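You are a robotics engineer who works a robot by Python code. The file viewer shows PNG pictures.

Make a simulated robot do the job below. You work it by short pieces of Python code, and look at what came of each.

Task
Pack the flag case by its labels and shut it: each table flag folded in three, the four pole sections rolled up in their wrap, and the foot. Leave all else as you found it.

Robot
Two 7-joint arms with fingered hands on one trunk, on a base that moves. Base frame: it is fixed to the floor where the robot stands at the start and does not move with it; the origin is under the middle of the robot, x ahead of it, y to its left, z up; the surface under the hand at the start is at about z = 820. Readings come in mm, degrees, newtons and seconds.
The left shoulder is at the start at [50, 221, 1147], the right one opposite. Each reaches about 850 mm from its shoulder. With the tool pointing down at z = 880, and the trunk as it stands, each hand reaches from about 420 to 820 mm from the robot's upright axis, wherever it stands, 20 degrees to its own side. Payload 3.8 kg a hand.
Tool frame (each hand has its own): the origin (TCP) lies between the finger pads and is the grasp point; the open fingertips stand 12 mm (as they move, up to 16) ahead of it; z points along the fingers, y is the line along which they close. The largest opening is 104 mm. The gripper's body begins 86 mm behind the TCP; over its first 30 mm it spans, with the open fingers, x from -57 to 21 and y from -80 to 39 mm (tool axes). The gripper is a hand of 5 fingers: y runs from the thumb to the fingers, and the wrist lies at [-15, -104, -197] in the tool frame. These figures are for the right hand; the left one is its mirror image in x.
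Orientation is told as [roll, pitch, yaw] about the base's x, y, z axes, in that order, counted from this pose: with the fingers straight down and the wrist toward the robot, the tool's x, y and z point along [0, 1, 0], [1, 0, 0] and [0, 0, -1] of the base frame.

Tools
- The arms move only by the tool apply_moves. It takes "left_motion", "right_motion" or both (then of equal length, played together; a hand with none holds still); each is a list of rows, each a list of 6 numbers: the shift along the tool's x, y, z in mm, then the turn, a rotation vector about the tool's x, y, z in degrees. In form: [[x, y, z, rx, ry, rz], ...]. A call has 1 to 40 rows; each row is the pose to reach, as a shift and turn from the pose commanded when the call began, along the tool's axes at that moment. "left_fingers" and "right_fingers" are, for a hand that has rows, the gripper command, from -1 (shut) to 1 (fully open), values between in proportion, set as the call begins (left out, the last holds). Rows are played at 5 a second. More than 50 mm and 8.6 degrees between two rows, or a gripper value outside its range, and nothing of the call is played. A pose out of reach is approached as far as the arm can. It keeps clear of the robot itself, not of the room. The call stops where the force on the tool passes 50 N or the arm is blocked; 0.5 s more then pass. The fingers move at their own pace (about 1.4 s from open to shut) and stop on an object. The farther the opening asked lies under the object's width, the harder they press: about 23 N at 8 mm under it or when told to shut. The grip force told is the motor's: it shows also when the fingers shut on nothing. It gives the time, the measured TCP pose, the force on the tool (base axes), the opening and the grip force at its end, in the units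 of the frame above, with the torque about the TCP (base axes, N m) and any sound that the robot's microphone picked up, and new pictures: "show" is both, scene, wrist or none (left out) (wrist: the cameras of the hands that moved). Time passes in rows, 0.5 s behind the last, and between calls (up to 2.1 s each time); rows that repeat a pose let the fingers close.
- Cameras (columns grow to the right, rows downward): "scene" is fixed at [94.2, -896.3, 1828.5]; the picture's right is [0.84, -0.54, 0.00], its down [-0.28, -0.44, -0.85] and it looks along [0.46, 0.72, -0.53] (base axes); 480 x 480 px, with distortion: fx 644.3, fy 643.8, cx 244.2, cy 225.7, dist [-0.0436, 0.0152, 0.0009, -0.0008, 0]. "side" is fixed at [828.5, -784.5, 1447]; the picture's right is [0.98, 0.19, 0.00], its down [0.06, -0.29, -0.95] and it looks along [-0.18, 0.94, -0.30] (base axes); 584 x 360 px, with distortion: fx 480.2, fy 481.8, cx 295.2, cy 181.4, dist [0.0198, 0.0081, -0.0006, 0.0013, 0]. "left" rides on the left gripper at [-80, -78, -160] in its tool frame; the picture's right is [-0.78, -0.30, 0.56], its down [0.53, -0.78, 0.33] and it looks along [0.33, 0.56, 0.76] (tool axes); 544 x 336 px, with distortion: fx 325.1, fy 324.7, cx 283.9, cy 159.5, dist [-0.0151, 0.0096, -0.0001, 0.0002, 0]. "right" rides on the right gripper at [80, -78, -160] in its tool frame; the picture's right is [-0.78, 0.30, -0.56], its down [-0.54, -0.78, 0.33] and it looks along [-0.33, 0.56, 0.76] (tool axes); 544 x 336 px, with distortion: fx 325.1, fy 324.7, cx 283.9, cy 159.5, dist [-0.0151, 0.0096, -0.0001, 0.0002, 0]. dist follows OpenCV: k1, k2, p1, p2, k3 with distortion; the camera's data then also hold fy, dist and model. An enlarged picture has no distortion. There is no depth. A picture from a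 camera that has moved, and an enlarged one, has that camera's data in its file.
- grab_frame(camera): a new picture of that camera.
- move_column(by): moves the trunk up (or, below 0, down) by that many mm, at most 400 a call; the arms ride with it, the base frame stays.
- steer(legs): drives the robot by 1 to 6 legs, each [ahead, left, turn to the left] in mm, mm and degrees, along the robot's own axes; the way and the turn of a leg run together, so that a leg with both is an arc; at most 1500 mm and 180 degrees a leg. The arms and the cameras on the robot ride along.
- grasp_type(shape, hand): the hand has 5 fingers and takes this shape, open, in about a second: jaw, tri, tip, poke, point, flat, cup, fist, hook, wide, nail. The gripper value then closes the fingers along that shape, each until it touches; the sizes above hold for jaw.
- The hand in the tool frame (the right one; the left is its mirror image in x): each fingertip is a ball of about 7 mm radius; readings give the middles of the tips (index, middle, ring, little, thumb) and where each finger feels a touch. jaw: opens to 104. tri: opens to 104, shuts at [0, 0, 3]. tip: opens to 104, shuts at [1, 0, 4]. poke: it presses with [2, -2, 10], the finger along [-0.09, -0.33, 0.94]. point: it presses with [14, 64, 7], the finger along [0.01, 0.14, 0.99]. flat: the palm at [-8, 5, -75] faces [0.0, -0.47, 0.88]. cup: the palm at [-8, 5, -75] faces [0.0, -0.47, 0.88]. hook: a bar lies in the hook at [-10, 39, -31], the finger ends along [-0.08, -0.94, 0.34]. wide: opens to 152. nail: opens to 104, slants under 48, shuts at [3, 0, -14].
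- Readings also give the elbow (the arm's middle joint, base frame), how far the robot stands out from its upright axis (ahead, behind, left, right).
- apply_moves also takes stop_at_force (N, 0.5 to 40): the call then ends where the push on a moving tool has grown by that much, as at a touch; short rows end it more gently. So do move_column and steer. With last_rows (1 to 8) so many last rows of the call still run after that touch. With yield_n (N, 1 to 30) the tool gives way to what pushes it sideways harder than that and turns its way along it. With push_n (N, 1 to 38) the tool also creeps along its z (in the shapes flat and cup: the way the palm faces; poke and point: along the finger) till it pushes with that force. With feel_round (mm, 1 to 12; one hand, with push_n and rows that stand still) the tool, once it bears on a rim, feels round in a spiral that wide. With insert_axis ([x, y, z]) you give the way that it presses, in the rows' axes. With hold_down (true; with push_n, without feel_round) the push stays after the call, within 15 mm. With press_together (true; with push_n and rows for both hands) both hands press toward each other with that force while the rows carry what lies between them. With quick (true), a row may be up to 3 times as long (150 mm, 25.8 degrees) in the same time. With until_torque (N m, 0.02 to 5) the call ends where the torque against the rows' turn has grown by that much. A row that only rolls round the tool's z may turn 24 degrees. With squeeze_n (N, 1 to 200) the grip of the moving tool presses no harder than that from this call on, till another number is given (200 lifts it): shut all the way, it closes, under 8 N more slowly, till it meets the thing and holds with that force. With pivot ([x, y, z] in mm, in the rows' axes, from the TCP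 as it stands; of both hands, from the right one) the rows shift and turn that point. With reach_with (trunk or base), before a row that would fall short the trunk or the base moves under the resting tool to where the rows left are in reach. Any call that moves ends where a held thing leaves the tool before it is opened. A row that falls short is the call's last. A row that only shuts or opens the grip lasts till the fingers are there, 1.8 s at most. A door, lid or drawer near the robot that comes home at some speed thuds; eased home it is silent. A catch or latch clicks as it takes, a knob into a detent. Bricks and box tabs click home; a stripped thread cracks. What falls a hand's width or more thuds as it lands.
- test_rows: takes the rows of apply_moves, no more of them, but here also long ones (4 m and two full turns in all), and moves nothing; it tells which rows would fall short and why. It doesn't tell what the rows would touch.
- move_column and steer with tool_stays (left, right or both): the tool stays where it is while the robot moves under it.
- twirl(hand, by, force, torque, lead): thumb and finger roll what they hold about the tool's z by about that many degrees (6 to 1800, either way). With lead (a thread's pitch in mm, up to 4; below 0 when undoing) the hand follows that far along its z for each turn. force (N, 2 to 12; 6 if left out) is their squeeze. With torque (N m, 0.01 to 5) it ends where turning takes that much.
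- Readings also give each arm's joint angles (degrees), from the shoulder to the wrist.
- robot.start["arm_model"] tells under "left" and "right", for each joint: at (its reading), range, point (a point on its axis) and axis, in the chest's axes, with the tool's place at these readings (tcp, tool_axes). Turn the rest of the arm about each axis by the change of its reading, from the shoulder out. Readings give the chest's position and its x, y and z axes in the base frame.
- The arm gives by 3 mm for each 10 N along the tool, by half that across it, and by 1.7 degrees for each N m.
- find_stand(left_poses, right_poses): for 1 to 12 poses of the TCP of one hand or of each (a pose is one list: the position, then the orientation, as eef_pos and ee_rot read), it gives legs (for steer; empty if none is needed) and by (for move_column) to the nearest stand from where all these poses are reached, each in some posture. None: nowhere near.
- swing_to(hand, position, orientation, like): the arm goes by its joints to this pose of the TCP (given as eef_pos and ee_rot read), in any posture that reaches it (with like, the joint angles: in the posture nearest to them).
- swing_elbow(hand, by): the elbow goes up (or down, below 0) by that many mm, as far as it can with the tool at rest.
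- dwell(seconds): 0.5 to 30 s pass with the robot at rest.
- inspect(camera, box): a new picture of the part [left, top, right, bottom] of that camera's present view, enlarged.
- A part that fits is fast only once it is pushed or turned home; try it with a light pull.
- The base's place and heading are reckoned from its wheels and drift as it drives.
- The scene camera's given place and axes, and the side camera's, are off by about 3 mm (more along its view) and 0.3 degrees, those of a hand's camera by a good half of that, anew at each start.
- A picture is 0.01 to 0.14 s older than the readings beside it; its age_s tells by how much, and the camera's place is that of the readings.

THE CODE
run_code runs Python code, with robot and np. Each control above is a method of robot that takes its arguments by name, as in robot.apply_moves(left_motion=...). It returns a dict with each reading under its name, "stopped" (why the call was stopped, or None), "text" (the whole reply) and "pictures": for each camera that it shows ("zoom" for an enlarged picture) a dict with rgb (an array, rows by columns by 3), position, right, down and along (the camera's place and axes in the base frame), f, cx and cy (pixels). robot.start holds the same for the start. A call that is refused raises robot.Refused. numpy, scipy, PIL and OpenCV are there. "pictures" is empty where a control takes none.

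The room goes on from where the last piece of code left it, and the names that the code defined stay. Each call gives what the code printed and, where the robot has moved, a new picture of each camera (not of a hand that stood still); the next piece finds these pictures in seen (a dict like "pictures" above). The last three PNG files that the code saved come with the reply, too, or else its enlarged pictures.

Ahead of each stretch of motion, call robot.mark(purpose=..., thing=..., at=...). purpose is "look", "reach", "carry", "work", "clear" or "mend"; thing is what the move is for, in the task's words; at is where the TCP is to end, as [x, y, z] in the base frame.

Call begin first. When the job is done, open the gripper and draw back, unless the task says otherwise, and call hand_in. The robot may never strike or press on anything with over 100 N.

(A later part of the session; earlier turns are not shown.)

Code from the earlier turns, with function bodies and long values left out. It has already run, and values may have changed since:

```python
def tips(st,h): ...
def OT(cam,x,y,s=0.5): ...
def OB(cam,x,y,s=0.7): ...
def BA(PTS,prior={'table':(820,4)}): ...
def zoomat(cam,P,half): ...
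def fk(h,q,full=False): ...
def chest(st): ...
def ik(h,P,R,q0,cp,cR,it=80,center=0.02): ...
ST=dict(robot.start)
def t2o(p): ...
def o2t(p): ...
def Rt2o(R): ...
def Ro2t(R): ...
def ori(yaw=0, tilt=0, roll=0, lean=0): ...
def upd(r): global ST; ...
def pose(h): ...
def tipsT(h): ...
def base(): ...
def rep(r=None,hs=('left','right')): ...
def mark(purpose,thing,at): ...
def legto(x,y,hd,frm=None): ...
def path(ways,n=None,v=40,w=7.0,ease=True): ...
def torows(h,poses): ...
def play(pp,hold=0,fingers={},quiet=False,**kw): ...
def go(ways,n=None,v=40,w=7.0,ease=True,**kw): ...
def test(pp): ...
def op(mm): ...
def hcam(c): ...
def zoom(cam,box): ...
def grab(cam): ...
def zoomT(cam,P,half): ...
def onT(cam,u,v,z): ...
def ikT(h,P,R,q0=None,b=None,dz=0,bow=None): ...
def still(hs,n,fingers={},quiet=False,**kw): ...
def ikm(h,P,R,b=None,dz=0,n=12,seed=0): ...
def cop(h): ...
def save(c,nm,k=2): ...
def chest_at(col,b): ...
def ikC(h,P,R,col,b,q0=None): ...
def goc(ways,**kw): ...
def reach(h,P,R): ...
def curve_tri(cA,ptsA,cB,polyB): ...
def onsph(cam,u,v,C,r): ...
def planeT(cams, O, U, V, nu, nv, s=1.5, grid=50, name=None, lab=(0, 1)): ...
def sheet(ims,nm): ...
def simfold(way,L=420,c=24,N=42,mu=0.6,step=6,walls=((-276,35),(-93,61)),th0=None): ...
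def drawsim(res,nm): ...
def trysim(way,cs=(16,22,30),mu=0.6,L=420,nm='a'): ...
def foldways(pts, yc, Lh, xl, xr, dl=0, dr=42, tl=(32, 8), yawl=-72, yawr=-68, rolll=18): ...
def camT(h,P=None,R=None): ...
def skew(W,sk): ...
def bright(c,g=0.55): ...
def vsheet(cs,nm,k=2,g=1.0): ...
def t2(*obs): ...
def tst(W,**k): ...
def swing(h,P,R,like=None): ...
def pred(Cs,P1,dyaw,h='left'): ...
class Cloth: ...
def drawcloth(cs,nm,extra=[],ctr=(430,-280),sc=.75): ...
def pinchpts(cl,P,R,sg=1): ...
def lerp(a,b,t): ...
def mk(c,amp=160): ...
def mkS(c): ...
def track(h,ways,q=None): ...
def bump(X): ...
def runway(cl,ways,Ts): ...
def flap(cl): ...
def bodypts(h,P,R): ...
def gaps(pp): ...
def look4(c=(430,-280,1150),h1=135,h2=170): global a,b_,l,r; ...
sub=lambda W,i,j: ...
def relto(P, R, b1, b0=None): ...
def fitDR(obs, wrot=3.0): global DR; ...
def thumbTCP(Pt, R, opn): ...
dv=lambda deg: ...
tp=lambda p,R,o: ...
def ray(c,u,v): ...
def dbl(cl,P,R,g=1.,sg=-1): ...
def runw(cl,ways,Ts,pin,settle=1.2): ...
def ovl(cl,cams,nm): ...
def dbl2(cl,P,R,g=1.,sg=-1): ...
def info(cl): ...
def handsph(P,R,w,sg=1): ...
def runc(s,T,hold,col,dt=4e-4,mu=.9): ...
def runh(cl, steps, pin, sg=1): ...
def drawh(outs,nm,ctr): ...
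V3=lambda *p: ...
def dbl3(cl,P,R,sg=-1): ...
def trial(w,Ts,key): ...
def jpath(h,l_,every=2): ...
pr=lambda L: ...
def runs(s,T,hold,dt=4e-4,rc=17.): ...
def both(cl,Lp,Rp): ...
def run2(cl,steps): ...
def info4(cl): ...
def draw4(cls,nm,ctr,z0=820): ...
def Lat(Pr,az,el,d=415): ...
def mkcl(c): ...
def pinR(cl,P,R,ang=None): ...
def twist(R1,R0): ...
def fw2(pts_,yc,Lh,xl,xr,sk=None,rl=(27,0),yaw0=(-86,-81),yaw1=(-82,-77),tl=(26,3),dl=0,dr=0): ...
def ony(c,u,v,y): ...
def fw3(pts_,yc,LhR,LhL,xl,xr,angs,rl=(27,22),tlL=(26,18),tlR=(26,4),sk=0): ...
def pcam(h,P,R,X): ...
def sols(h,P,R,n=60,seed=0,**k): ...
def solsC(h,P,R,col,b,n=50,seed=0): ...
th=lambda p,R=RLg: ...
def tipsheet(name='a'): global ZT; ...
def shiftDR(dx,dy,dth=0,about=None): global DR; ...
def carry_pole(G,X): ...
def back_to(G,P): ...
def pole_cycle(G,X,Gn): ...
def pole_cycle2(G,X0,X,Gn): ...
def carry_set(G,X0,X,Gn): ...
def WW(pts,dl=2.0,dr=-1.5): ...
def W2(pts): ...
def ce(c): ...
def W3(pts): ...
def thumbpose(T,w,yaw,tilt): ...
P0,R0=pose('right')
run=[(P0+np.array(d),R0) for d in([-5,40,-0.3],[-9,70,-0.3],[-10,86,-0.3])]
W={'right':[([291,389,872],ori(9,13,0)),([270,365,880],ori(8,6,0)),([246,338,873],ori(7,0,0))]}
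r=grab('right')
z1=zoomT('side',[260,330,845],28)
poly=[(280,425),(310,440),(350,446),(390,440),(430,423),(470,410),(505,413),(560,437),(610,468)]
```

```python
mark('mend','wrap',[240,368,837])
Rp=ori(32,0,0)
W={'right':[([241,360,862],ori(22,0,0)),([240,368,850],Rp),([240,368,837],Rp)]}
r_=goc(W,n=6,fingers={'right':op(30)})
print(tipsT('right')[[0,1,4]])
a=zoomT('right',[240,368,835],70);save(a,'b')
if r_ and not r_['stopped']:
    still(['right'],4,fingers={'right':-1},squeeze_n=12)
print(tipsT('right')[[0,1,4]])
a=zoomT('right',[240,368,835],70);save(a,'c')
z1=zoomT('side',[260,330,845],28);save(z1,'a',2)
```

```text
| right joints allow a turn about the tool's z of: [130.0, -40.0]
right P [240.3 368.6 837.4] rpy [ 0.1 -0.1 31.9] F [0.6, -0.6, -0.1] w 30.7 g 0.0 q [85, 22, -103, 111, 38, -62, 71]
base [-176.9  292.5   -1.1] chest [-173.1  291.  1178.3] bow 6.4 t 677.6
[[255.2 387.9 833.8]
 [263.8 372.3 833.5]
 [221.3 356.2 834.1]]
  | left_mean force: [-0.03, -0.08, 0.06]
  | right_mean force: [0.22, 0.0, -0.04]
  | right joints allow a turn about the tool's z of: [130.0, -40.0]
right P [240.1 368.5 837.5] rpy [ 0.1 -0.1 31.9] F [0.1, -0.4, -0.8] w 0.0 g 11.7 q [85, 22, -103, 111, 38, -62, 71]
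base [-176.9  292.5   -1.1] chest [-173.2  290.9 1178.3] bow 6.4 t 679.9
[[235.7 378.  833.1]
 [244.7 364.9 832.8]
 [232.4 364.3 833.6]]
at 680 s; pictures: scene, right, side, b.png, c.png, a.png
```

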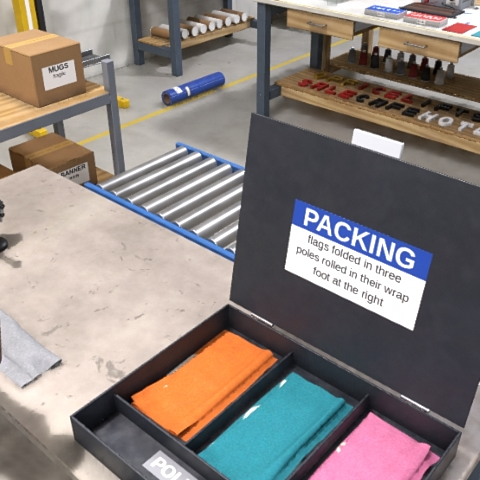

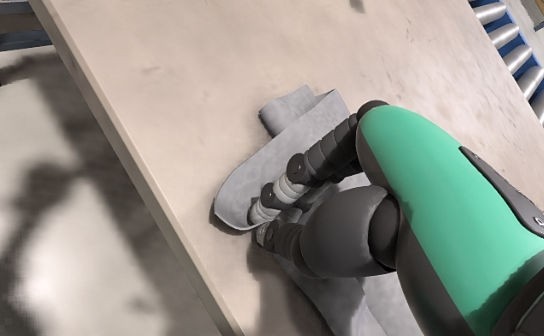

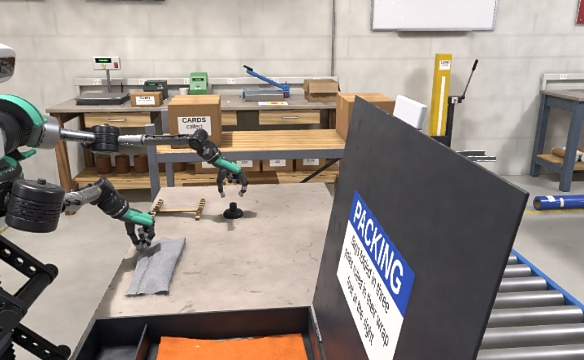

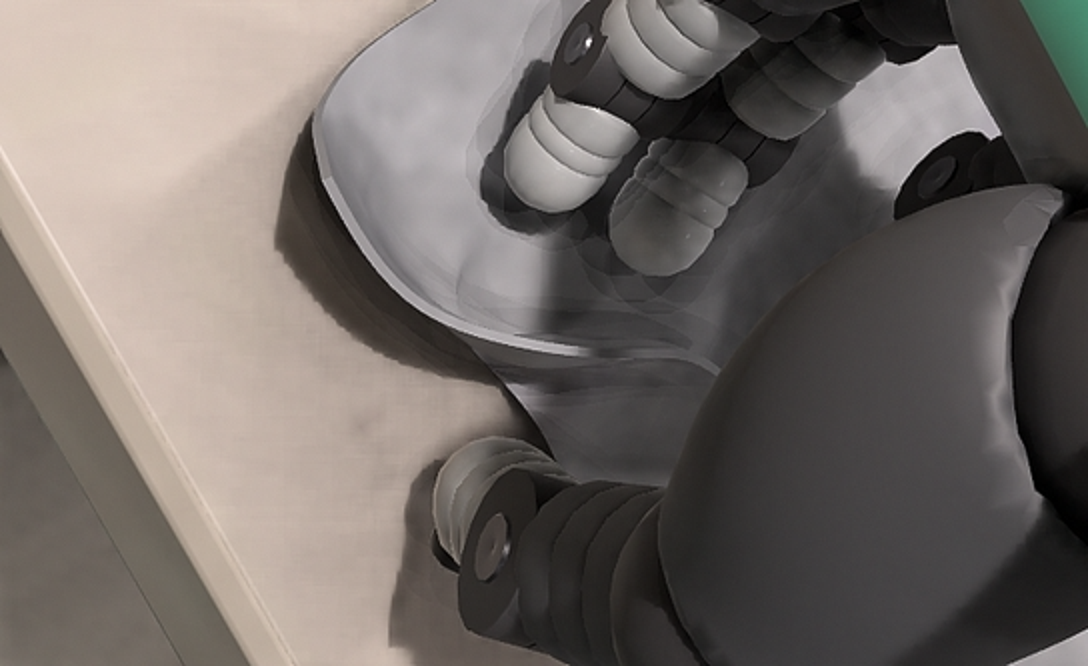

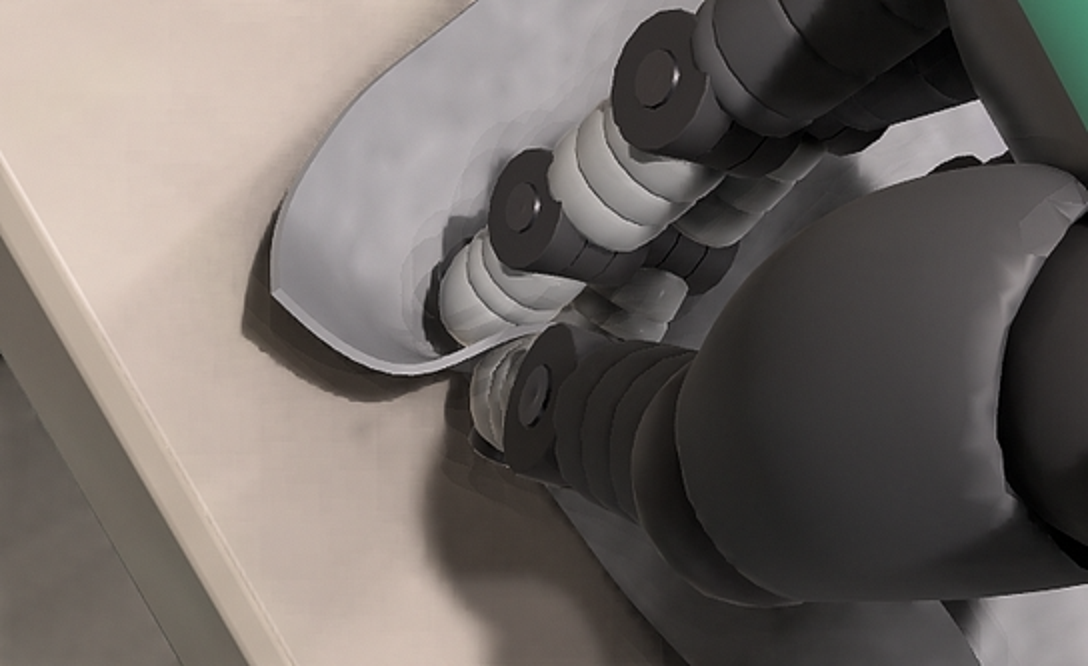

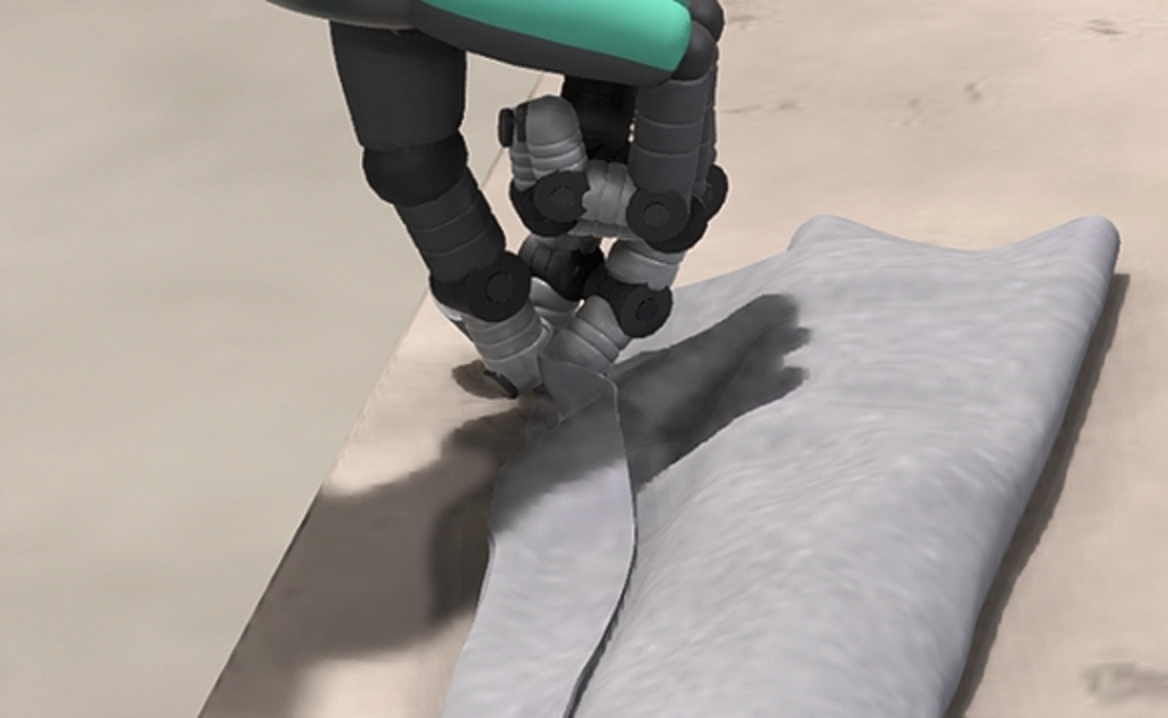

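```python
mark('work','wrap',[245,372,922])
W={'right':[([232,371,865],ori(18,0,0)),([245,372,922],ori(0,0,0))]}
r_=goc(W,v=16,hold=1)
r=grab('right');save(r,'c')
z1=zoomT('side',[280,272,860],48);save(z1,'a',2)
z2=zoomT('scene',[290,200,840],50);save(z2,'b',2)
```

```text
| right joints allow a turn about the tool's z of: [100.0, -240.0]
right P [246.2 372.4 922.6] rpy [-0.   0.3 -0.1] F [0.7, 0.6, -0.2] w 0.0 g 11.7 q [89, 13, -93, 110, 45, -93, 96]
base [-176.9  292.5   -1.1] chest [-172.7  291.3 1178. ] bow 6.5 t 682.8
at 683 s; pictures: scene, right, side, c.png, a.png, b.png
```

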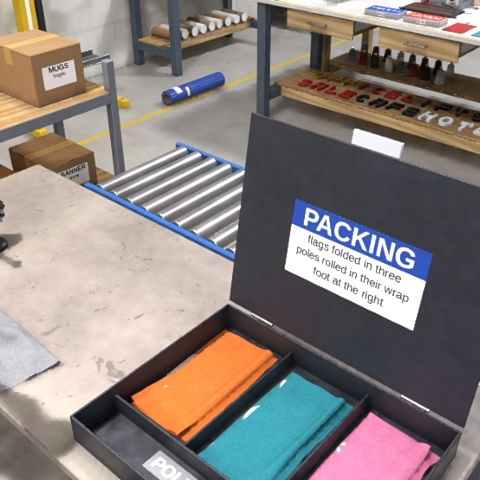

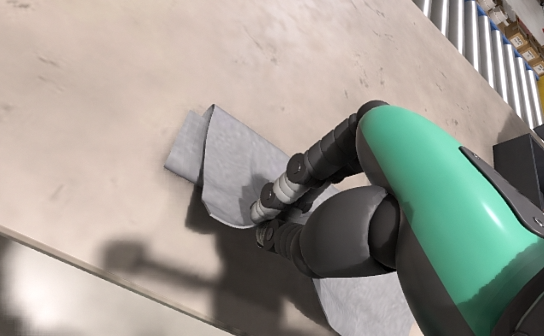

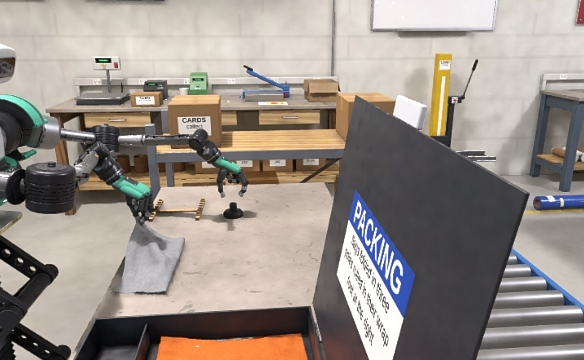

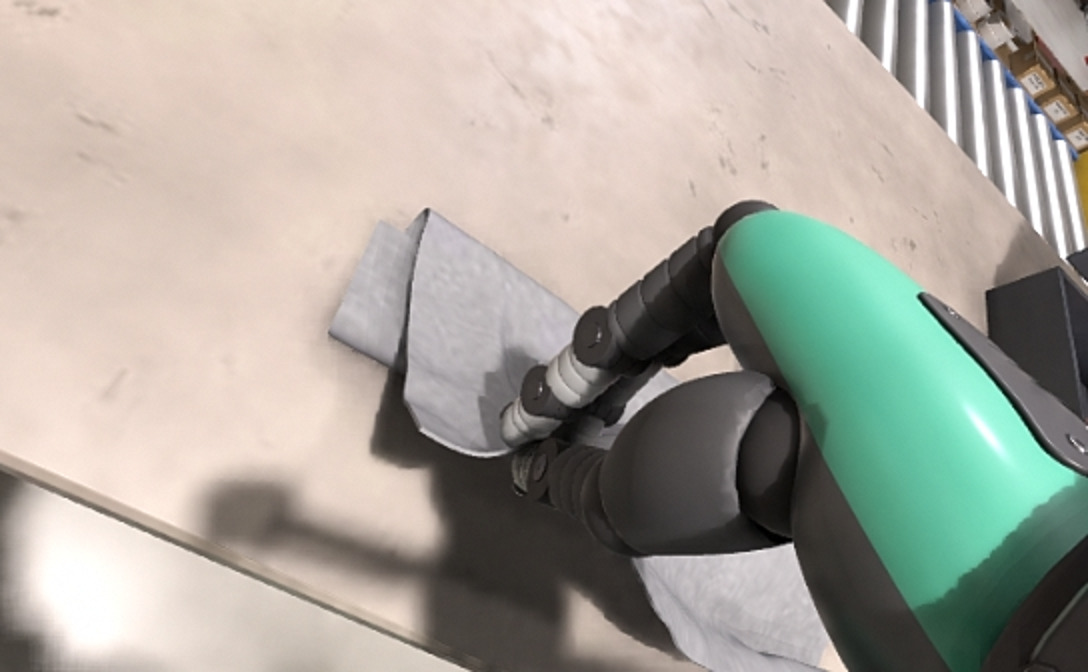

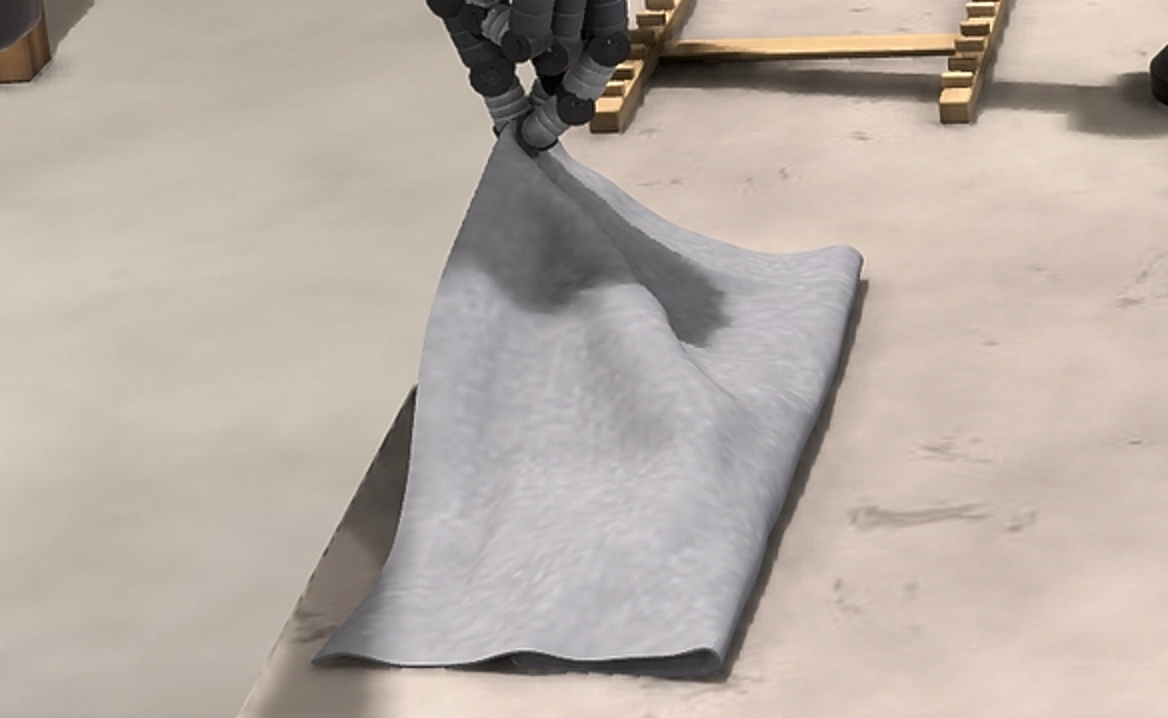

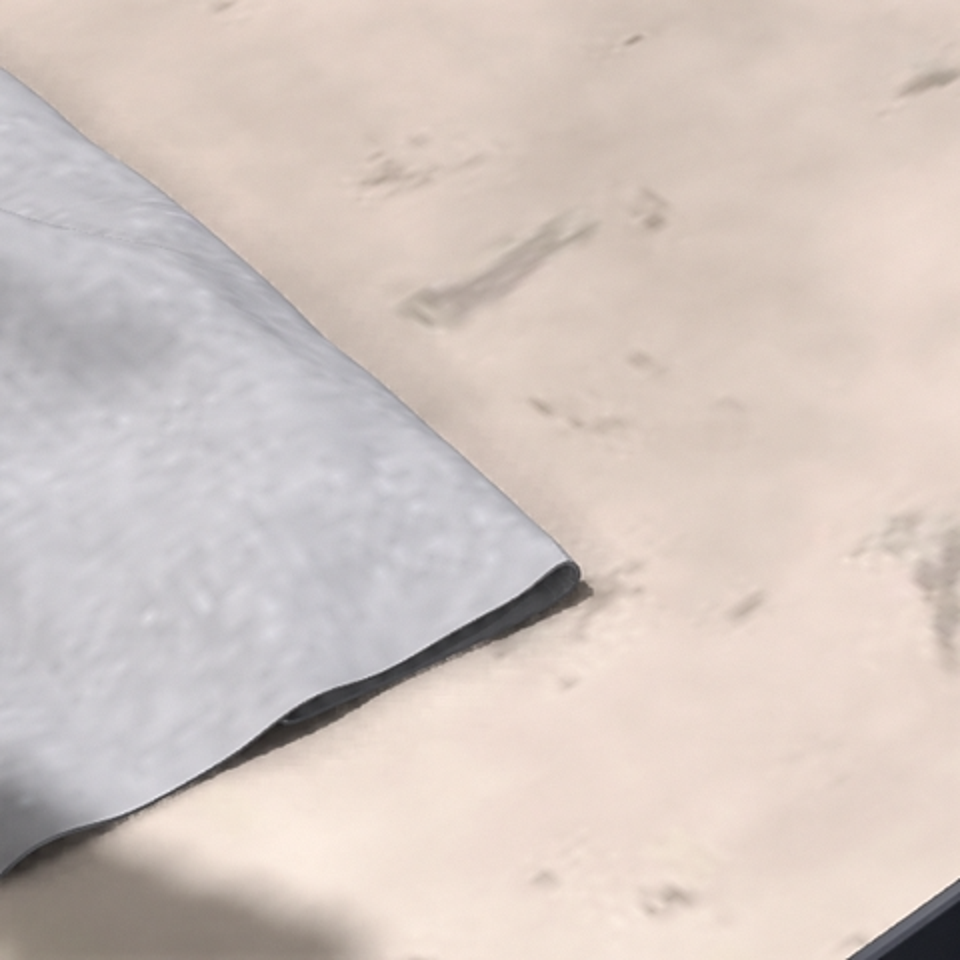

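```python
mark('work','wrap',[220,364,840])
W={'right':[([229,369,888],ori(0,6,0)),([221,366,858],ori(0,11,0)),([219,364,841],ori(0,14,0))]}
r_=goc(W,v=18,quiet=True)
if r_ and not r_['stopped']:
    mark('clear','wrap',[214,362,865])
    r_=goc({'right':[([214,363,843],ori(0,14,0)),([213,360,862],ori(0,11,0))]},n=4,ease=False,fingers={'right':op(16)},quiet=True)
if r_ and not r_['stopped']:
    mark('reach','pole sections in their wrap',[323,270,868])
    r_=goc({'right':[([255,320,880],ori(-2,5,0)),([323,270,868],ori(-3.5,0,0))]},v=30,fingers={'right':op(90)})
print(tipsT('right')[[0,1,4]])
r=grab('right');save(r,'c')
z1=zoomT('side',[300,272,840],48);save(z1,'a',2)
z2=zoomT('scene',[290,200,840],50);save(z2,'b',2)
```

```text
| right joints allow a turn about the tool's z of: [110.0, -220.0]
right P [322.9 269.8 869.5] rpy [-0.1  0.3 -3.6] F [0.3, 0.5, -0.2] w 90.1 g 0.2 q [88, 28, -99, 106, 41, -77, 90]
base [-176.9  292.5   -1.1] chest [-174.8  292.8 1179.6] bow 6.4 t 688.3
[[375.9 275.  865.3]
 [374.  257.6 865.8]
 [270.3 273.  866.9]]
at 688 s; pictures: scene, right, side, c.png, a.png, b.png
```

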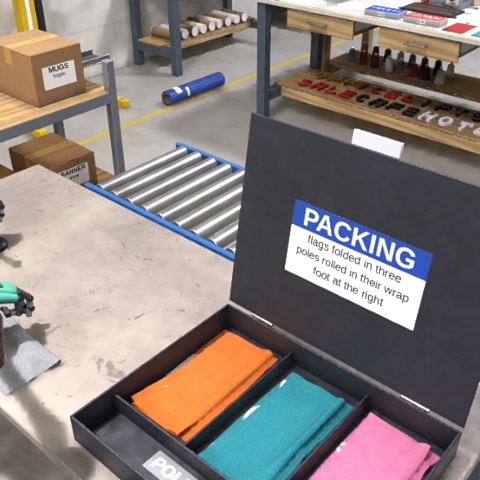

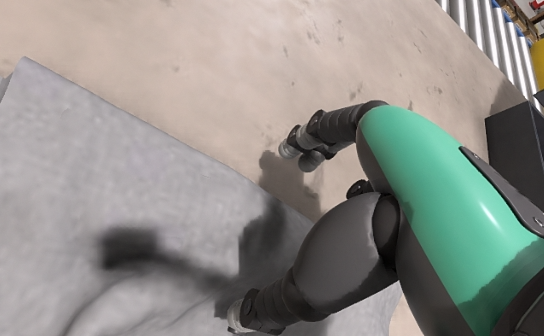

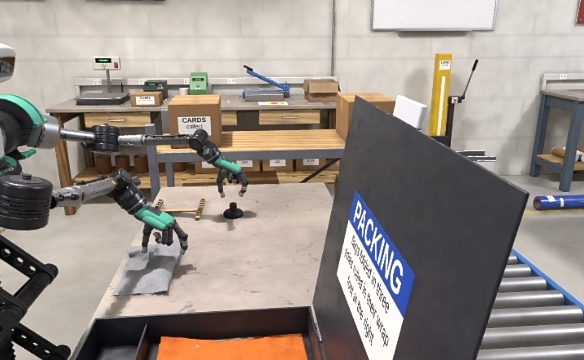

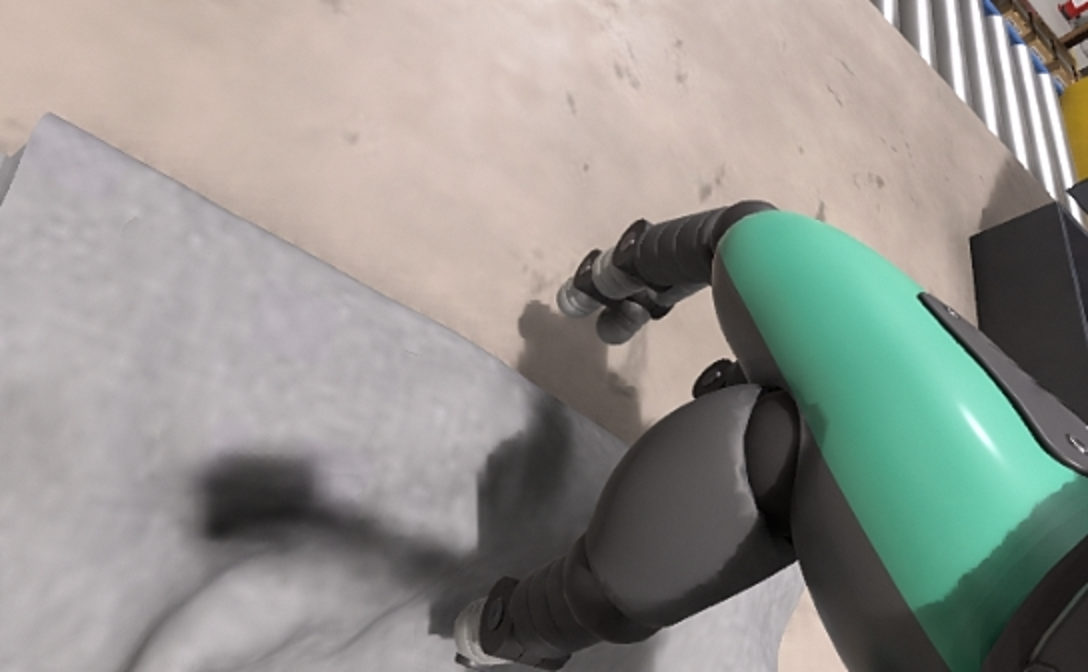

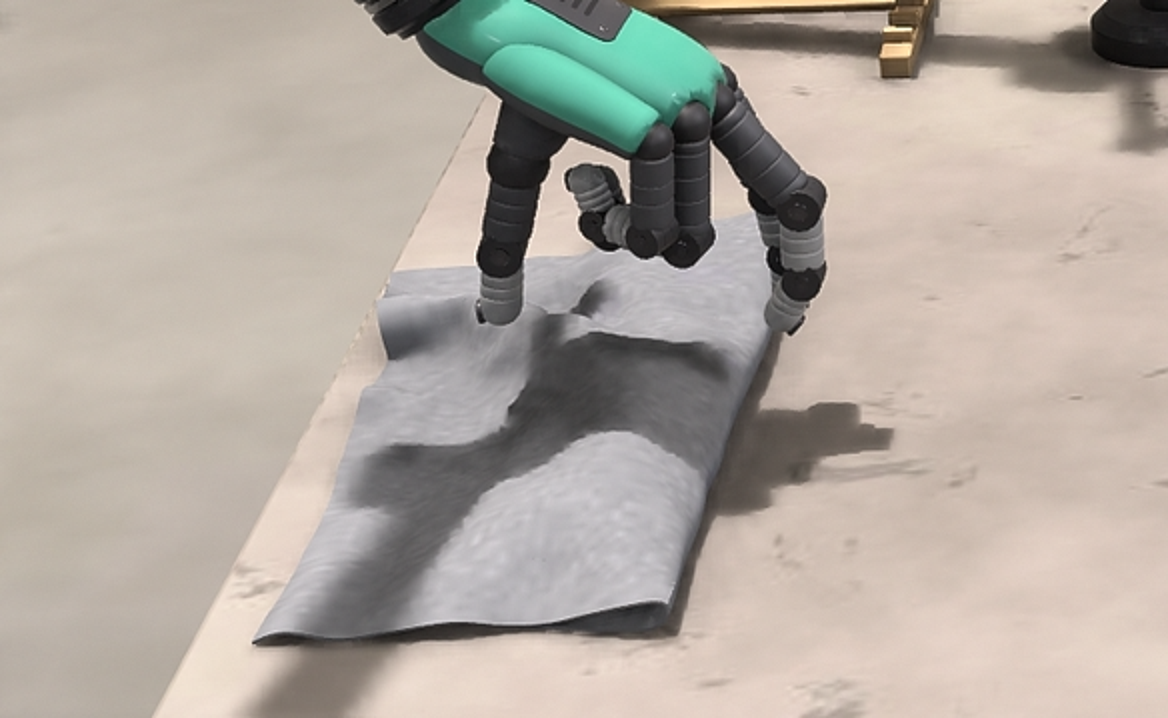

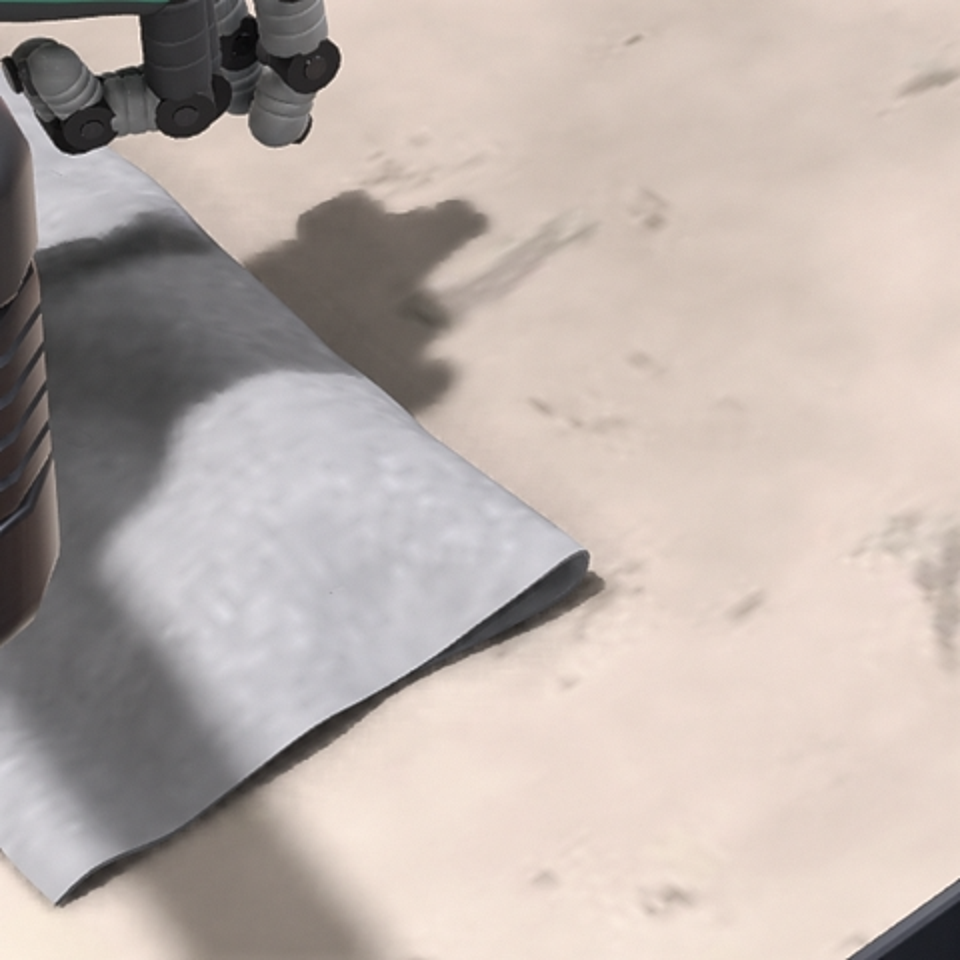

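```python
print('far side',[onT(r,u/2,v/2,832).round() for u,v in[(50,113),(250,222),(450,330),(560,403),(630,445)]],'tail',[onT(z1,u/2,v/2,821).round() for u,v in[(253,643),(325,510),(360,392),(385,295)]])
mark('reach','pole sections in their wrap',[323,270,833.5])
Rb=ori(-3.5,-0.5,0)
r_=goc({'right':[([323,270,833.5],Rb)]},n=5)
print(tipsT('right')[[0,1,4]])
z0=zoomT('side',[310,240,840],40);save(z0,'b',2)
if r_ and not r_['stopped']:
    still(['right'],5,fingers={'right':-1},squeeze_n=16)
print(tipsT('right')[[0,1,4]])
r=grab('right');save(r,'c')
z1=zoomT('side',[310,240,840],40);save(z1,'a',2)
```

```text
far side [array([358., 429., 832.]), array([359., 372., 832.]), array([360., 300., 832.]), array([355., 250., 832.]), array([354., 215., 832.])] tail [array([220., 111., 821.]), array([221., 202., 821.]), array([211., 294., 821.]), array([200., 381., 821.])]
  | right joints allow a turn about the tool's z of: [120.0, -60.0]
right P [323.7 268.3 832.4] rpy [-0.1  0.2 -3.6] F [0.8, 0.2, 0.5] w 90.1 g 0.0 q [84, 27, -100, 104, 37, -75, 91]
base [-176.9  292.5   -1.1] chest [-174.7  292.7 1179.6] bow 6.4 t 689.5
[[376.7 273.4 828.3]
 [374.8 256.1 828.8]
 [271.2 271.4 829.7]]
  | left_mean force: [-0.21, -0.06, 0.1]
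  | right_mean force: [0.17, 0.19, 0.18]
  | right joints allow a turn about the tool's z of: [120.0, -60.0]
right P [323.  269.1 834.4] rpy [-0.1  0.2 -3.6] F [0.9, -0.1, 1.2] w 59.6 g 0.1 q [84, 27, -100, 104, 37, -75, 91]
base [-176.9  292.5   -1.1] chest [-174.8  292.7 1179.6] bow 6.4 t 691.8
[[351.4 276.8 830. ]
 [351.9 258.  830. ]
 [273.9 271.8 831.3]]
at 692 s; pictures: scene, right, side, b.png, c.png, a.png
```

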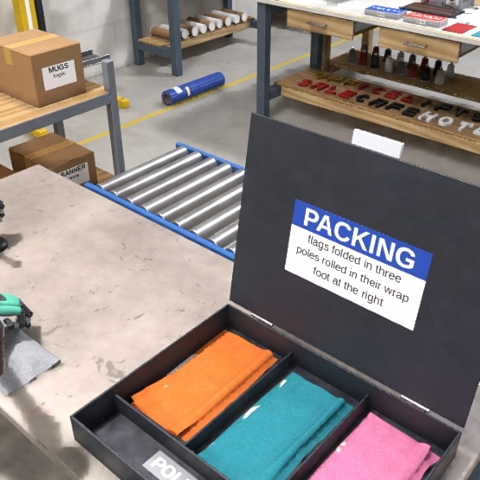

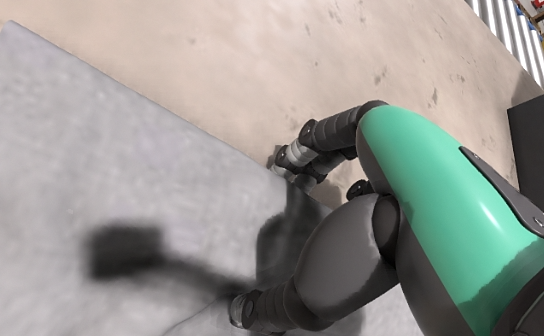

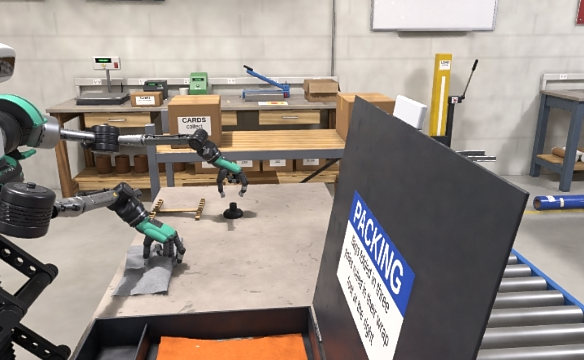

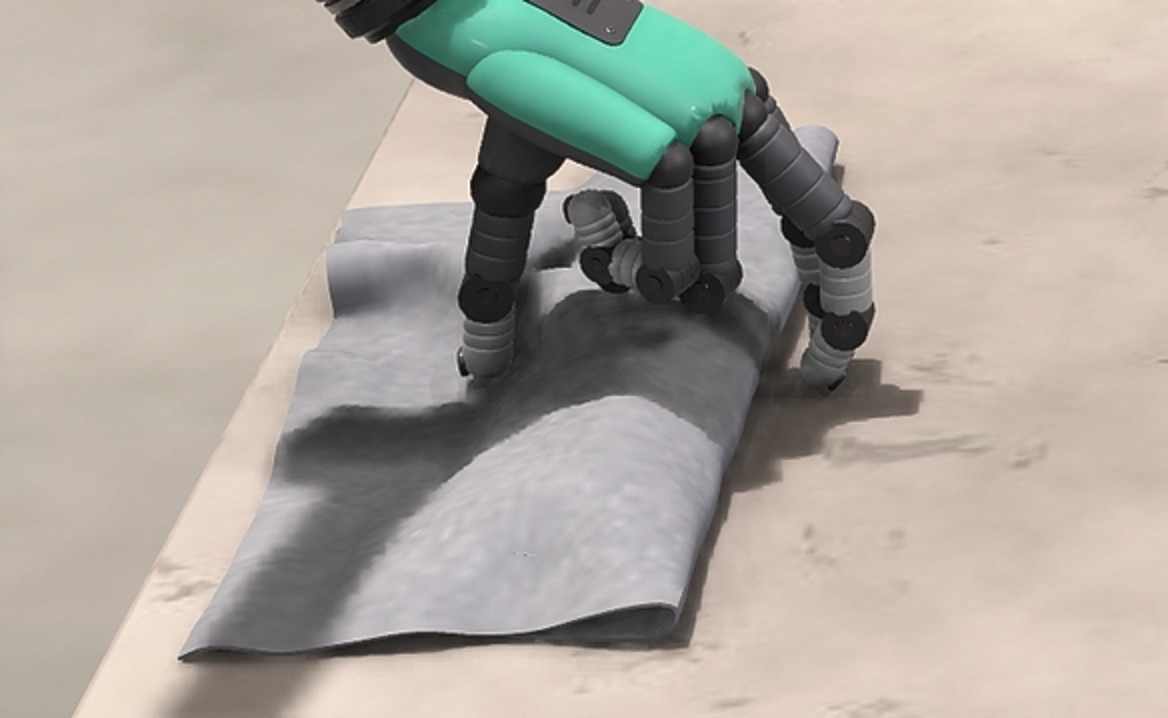

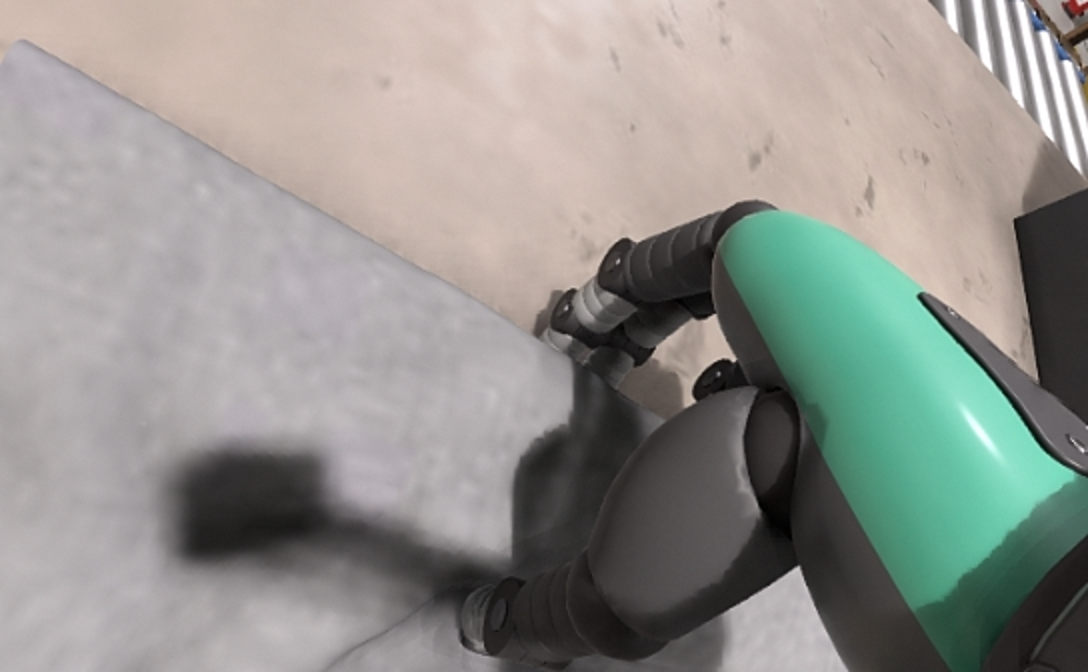

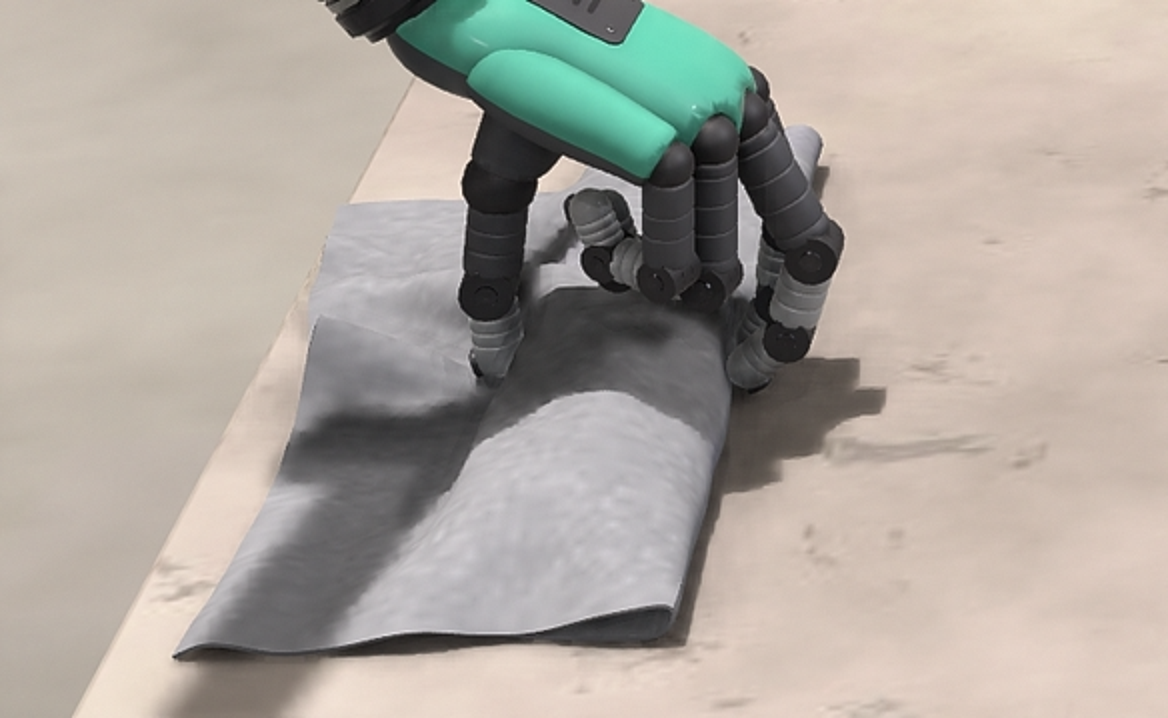

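```python
res=still(['right'],4,fingers={'right':-1},squeeze_n=16)
print(tipsT('right')[[0,1,4]])
r=grab('right');save(r,'c')
z1=zoomT('side',[310,240,840],40);save(z1,'a',2)
```

```text
| left_mean force: [0.12, -0.36, 0.33]
  | right_mean force: [-0.05, 0.54, 2.16]
  | right_touch: [[8.6, 20.7, 3.9], -, -, -, -]
  | right joints allow a turn about the tool's z of: [120.0, -60.0]
right P [322.7 269.3 834.7] rpy [-0.1  0.3 -3.6] F [0.4, 0.1, 2.9] w 58.9 g 16.2 q [84, 27, -100, 104, 37, -75, 91]
base [-176.9  292.5   -1.1] chest [-175.   292.8 1179.6] bow 6.4 t 693.3
[[349.9 277.2 830.6]
 [350.4 258.4 831.1]
 [272.3 272.5 832.2]]
at 693 s; pictures: scene, side, c.png, a.png
```

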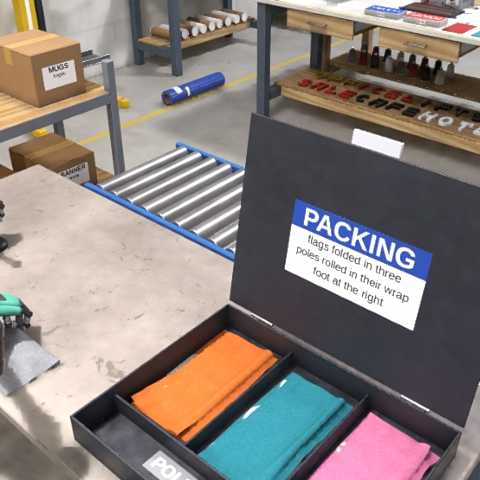

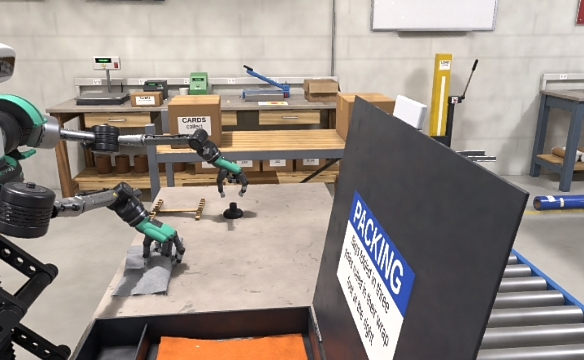

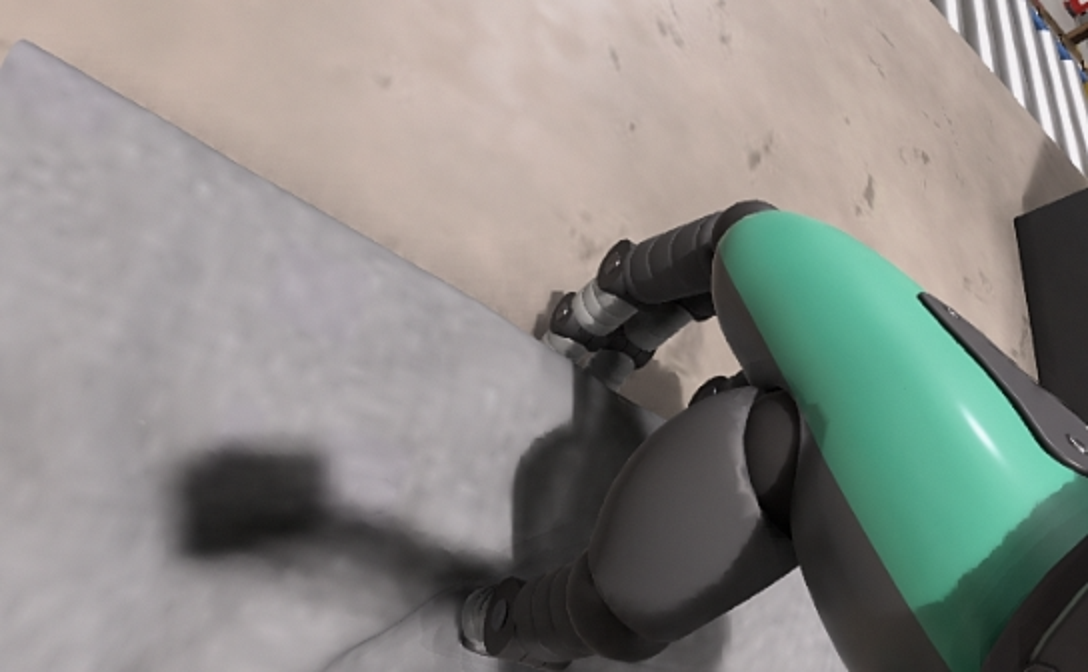

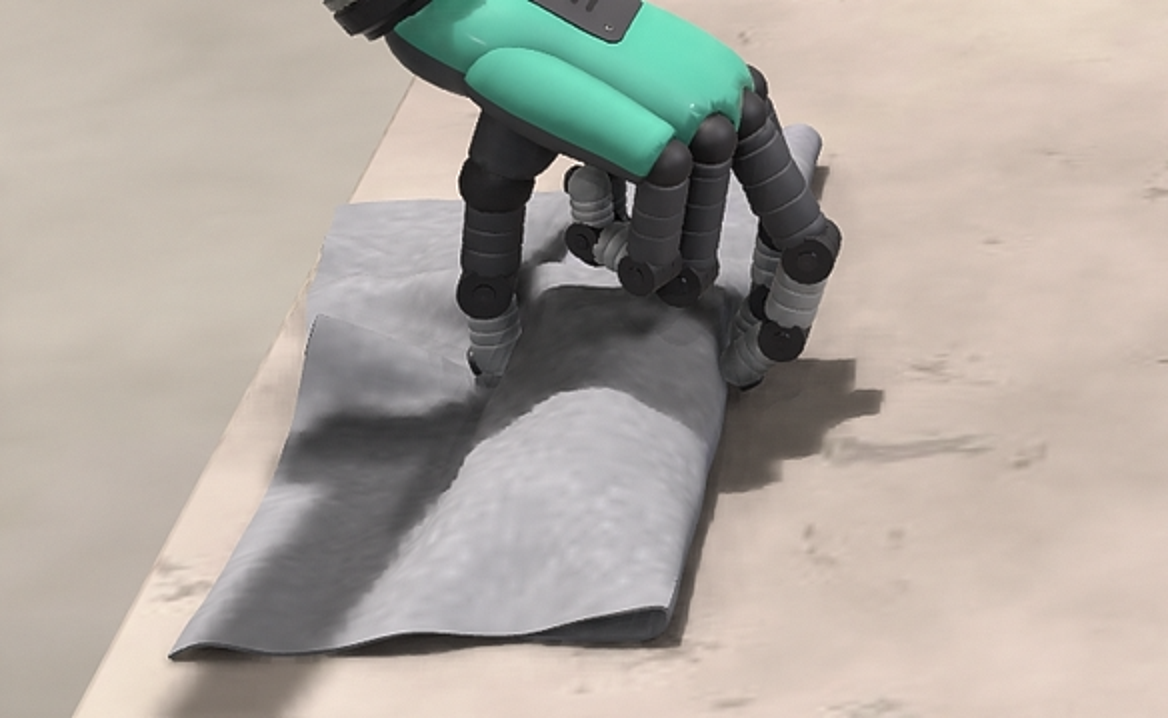

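```python
mark('carry','pole sections in their wrap',[323,269,843])
rows=[[0,0,-z,0,0,0] for z in(1,2,3,4,5,6,7,8,9,9,9)]
res=upd(robot.apply_moves(right_motion=rows));rep(res,['right'])
print(tipsT('right')[[0,1,4]],ST['right_wrist_torque'])
r=grab('right');save(r,'c')
z1=zoomT('side',[310,240,840],40);save(z1,'a',2)
z2=zoomT('scene',[300,170,840],40);save(z2,'b',2)
```

```text
| left_mean force: [0.12, -0.23, -0.04]
  | right_mean force: [0.96, 0.4, 9.14]
  | right joints allow a turn about the tool's z of: [120.0, -210.0]
right P [322.6 270.7 847.5] rpy [-0.1 -0.2 -3.8] F [-0.4, 0.8, 9.4] w 5.3 g 13.8 q [85, 28, -99, 105, 38, -76, 90]
base [-176.9  292.5   -1.1] chest [-175.8  290.8 1179.2] bow 6.3 t 696.0
[[323.9 278.6 844.4]
 [322.5 261.5 845.6]
 [301.4 272.4 844.4]] [-0.05, 0.04, 0.05]
at 697 s; pictures: scene, right, side, c.png, a.png, b.png
```

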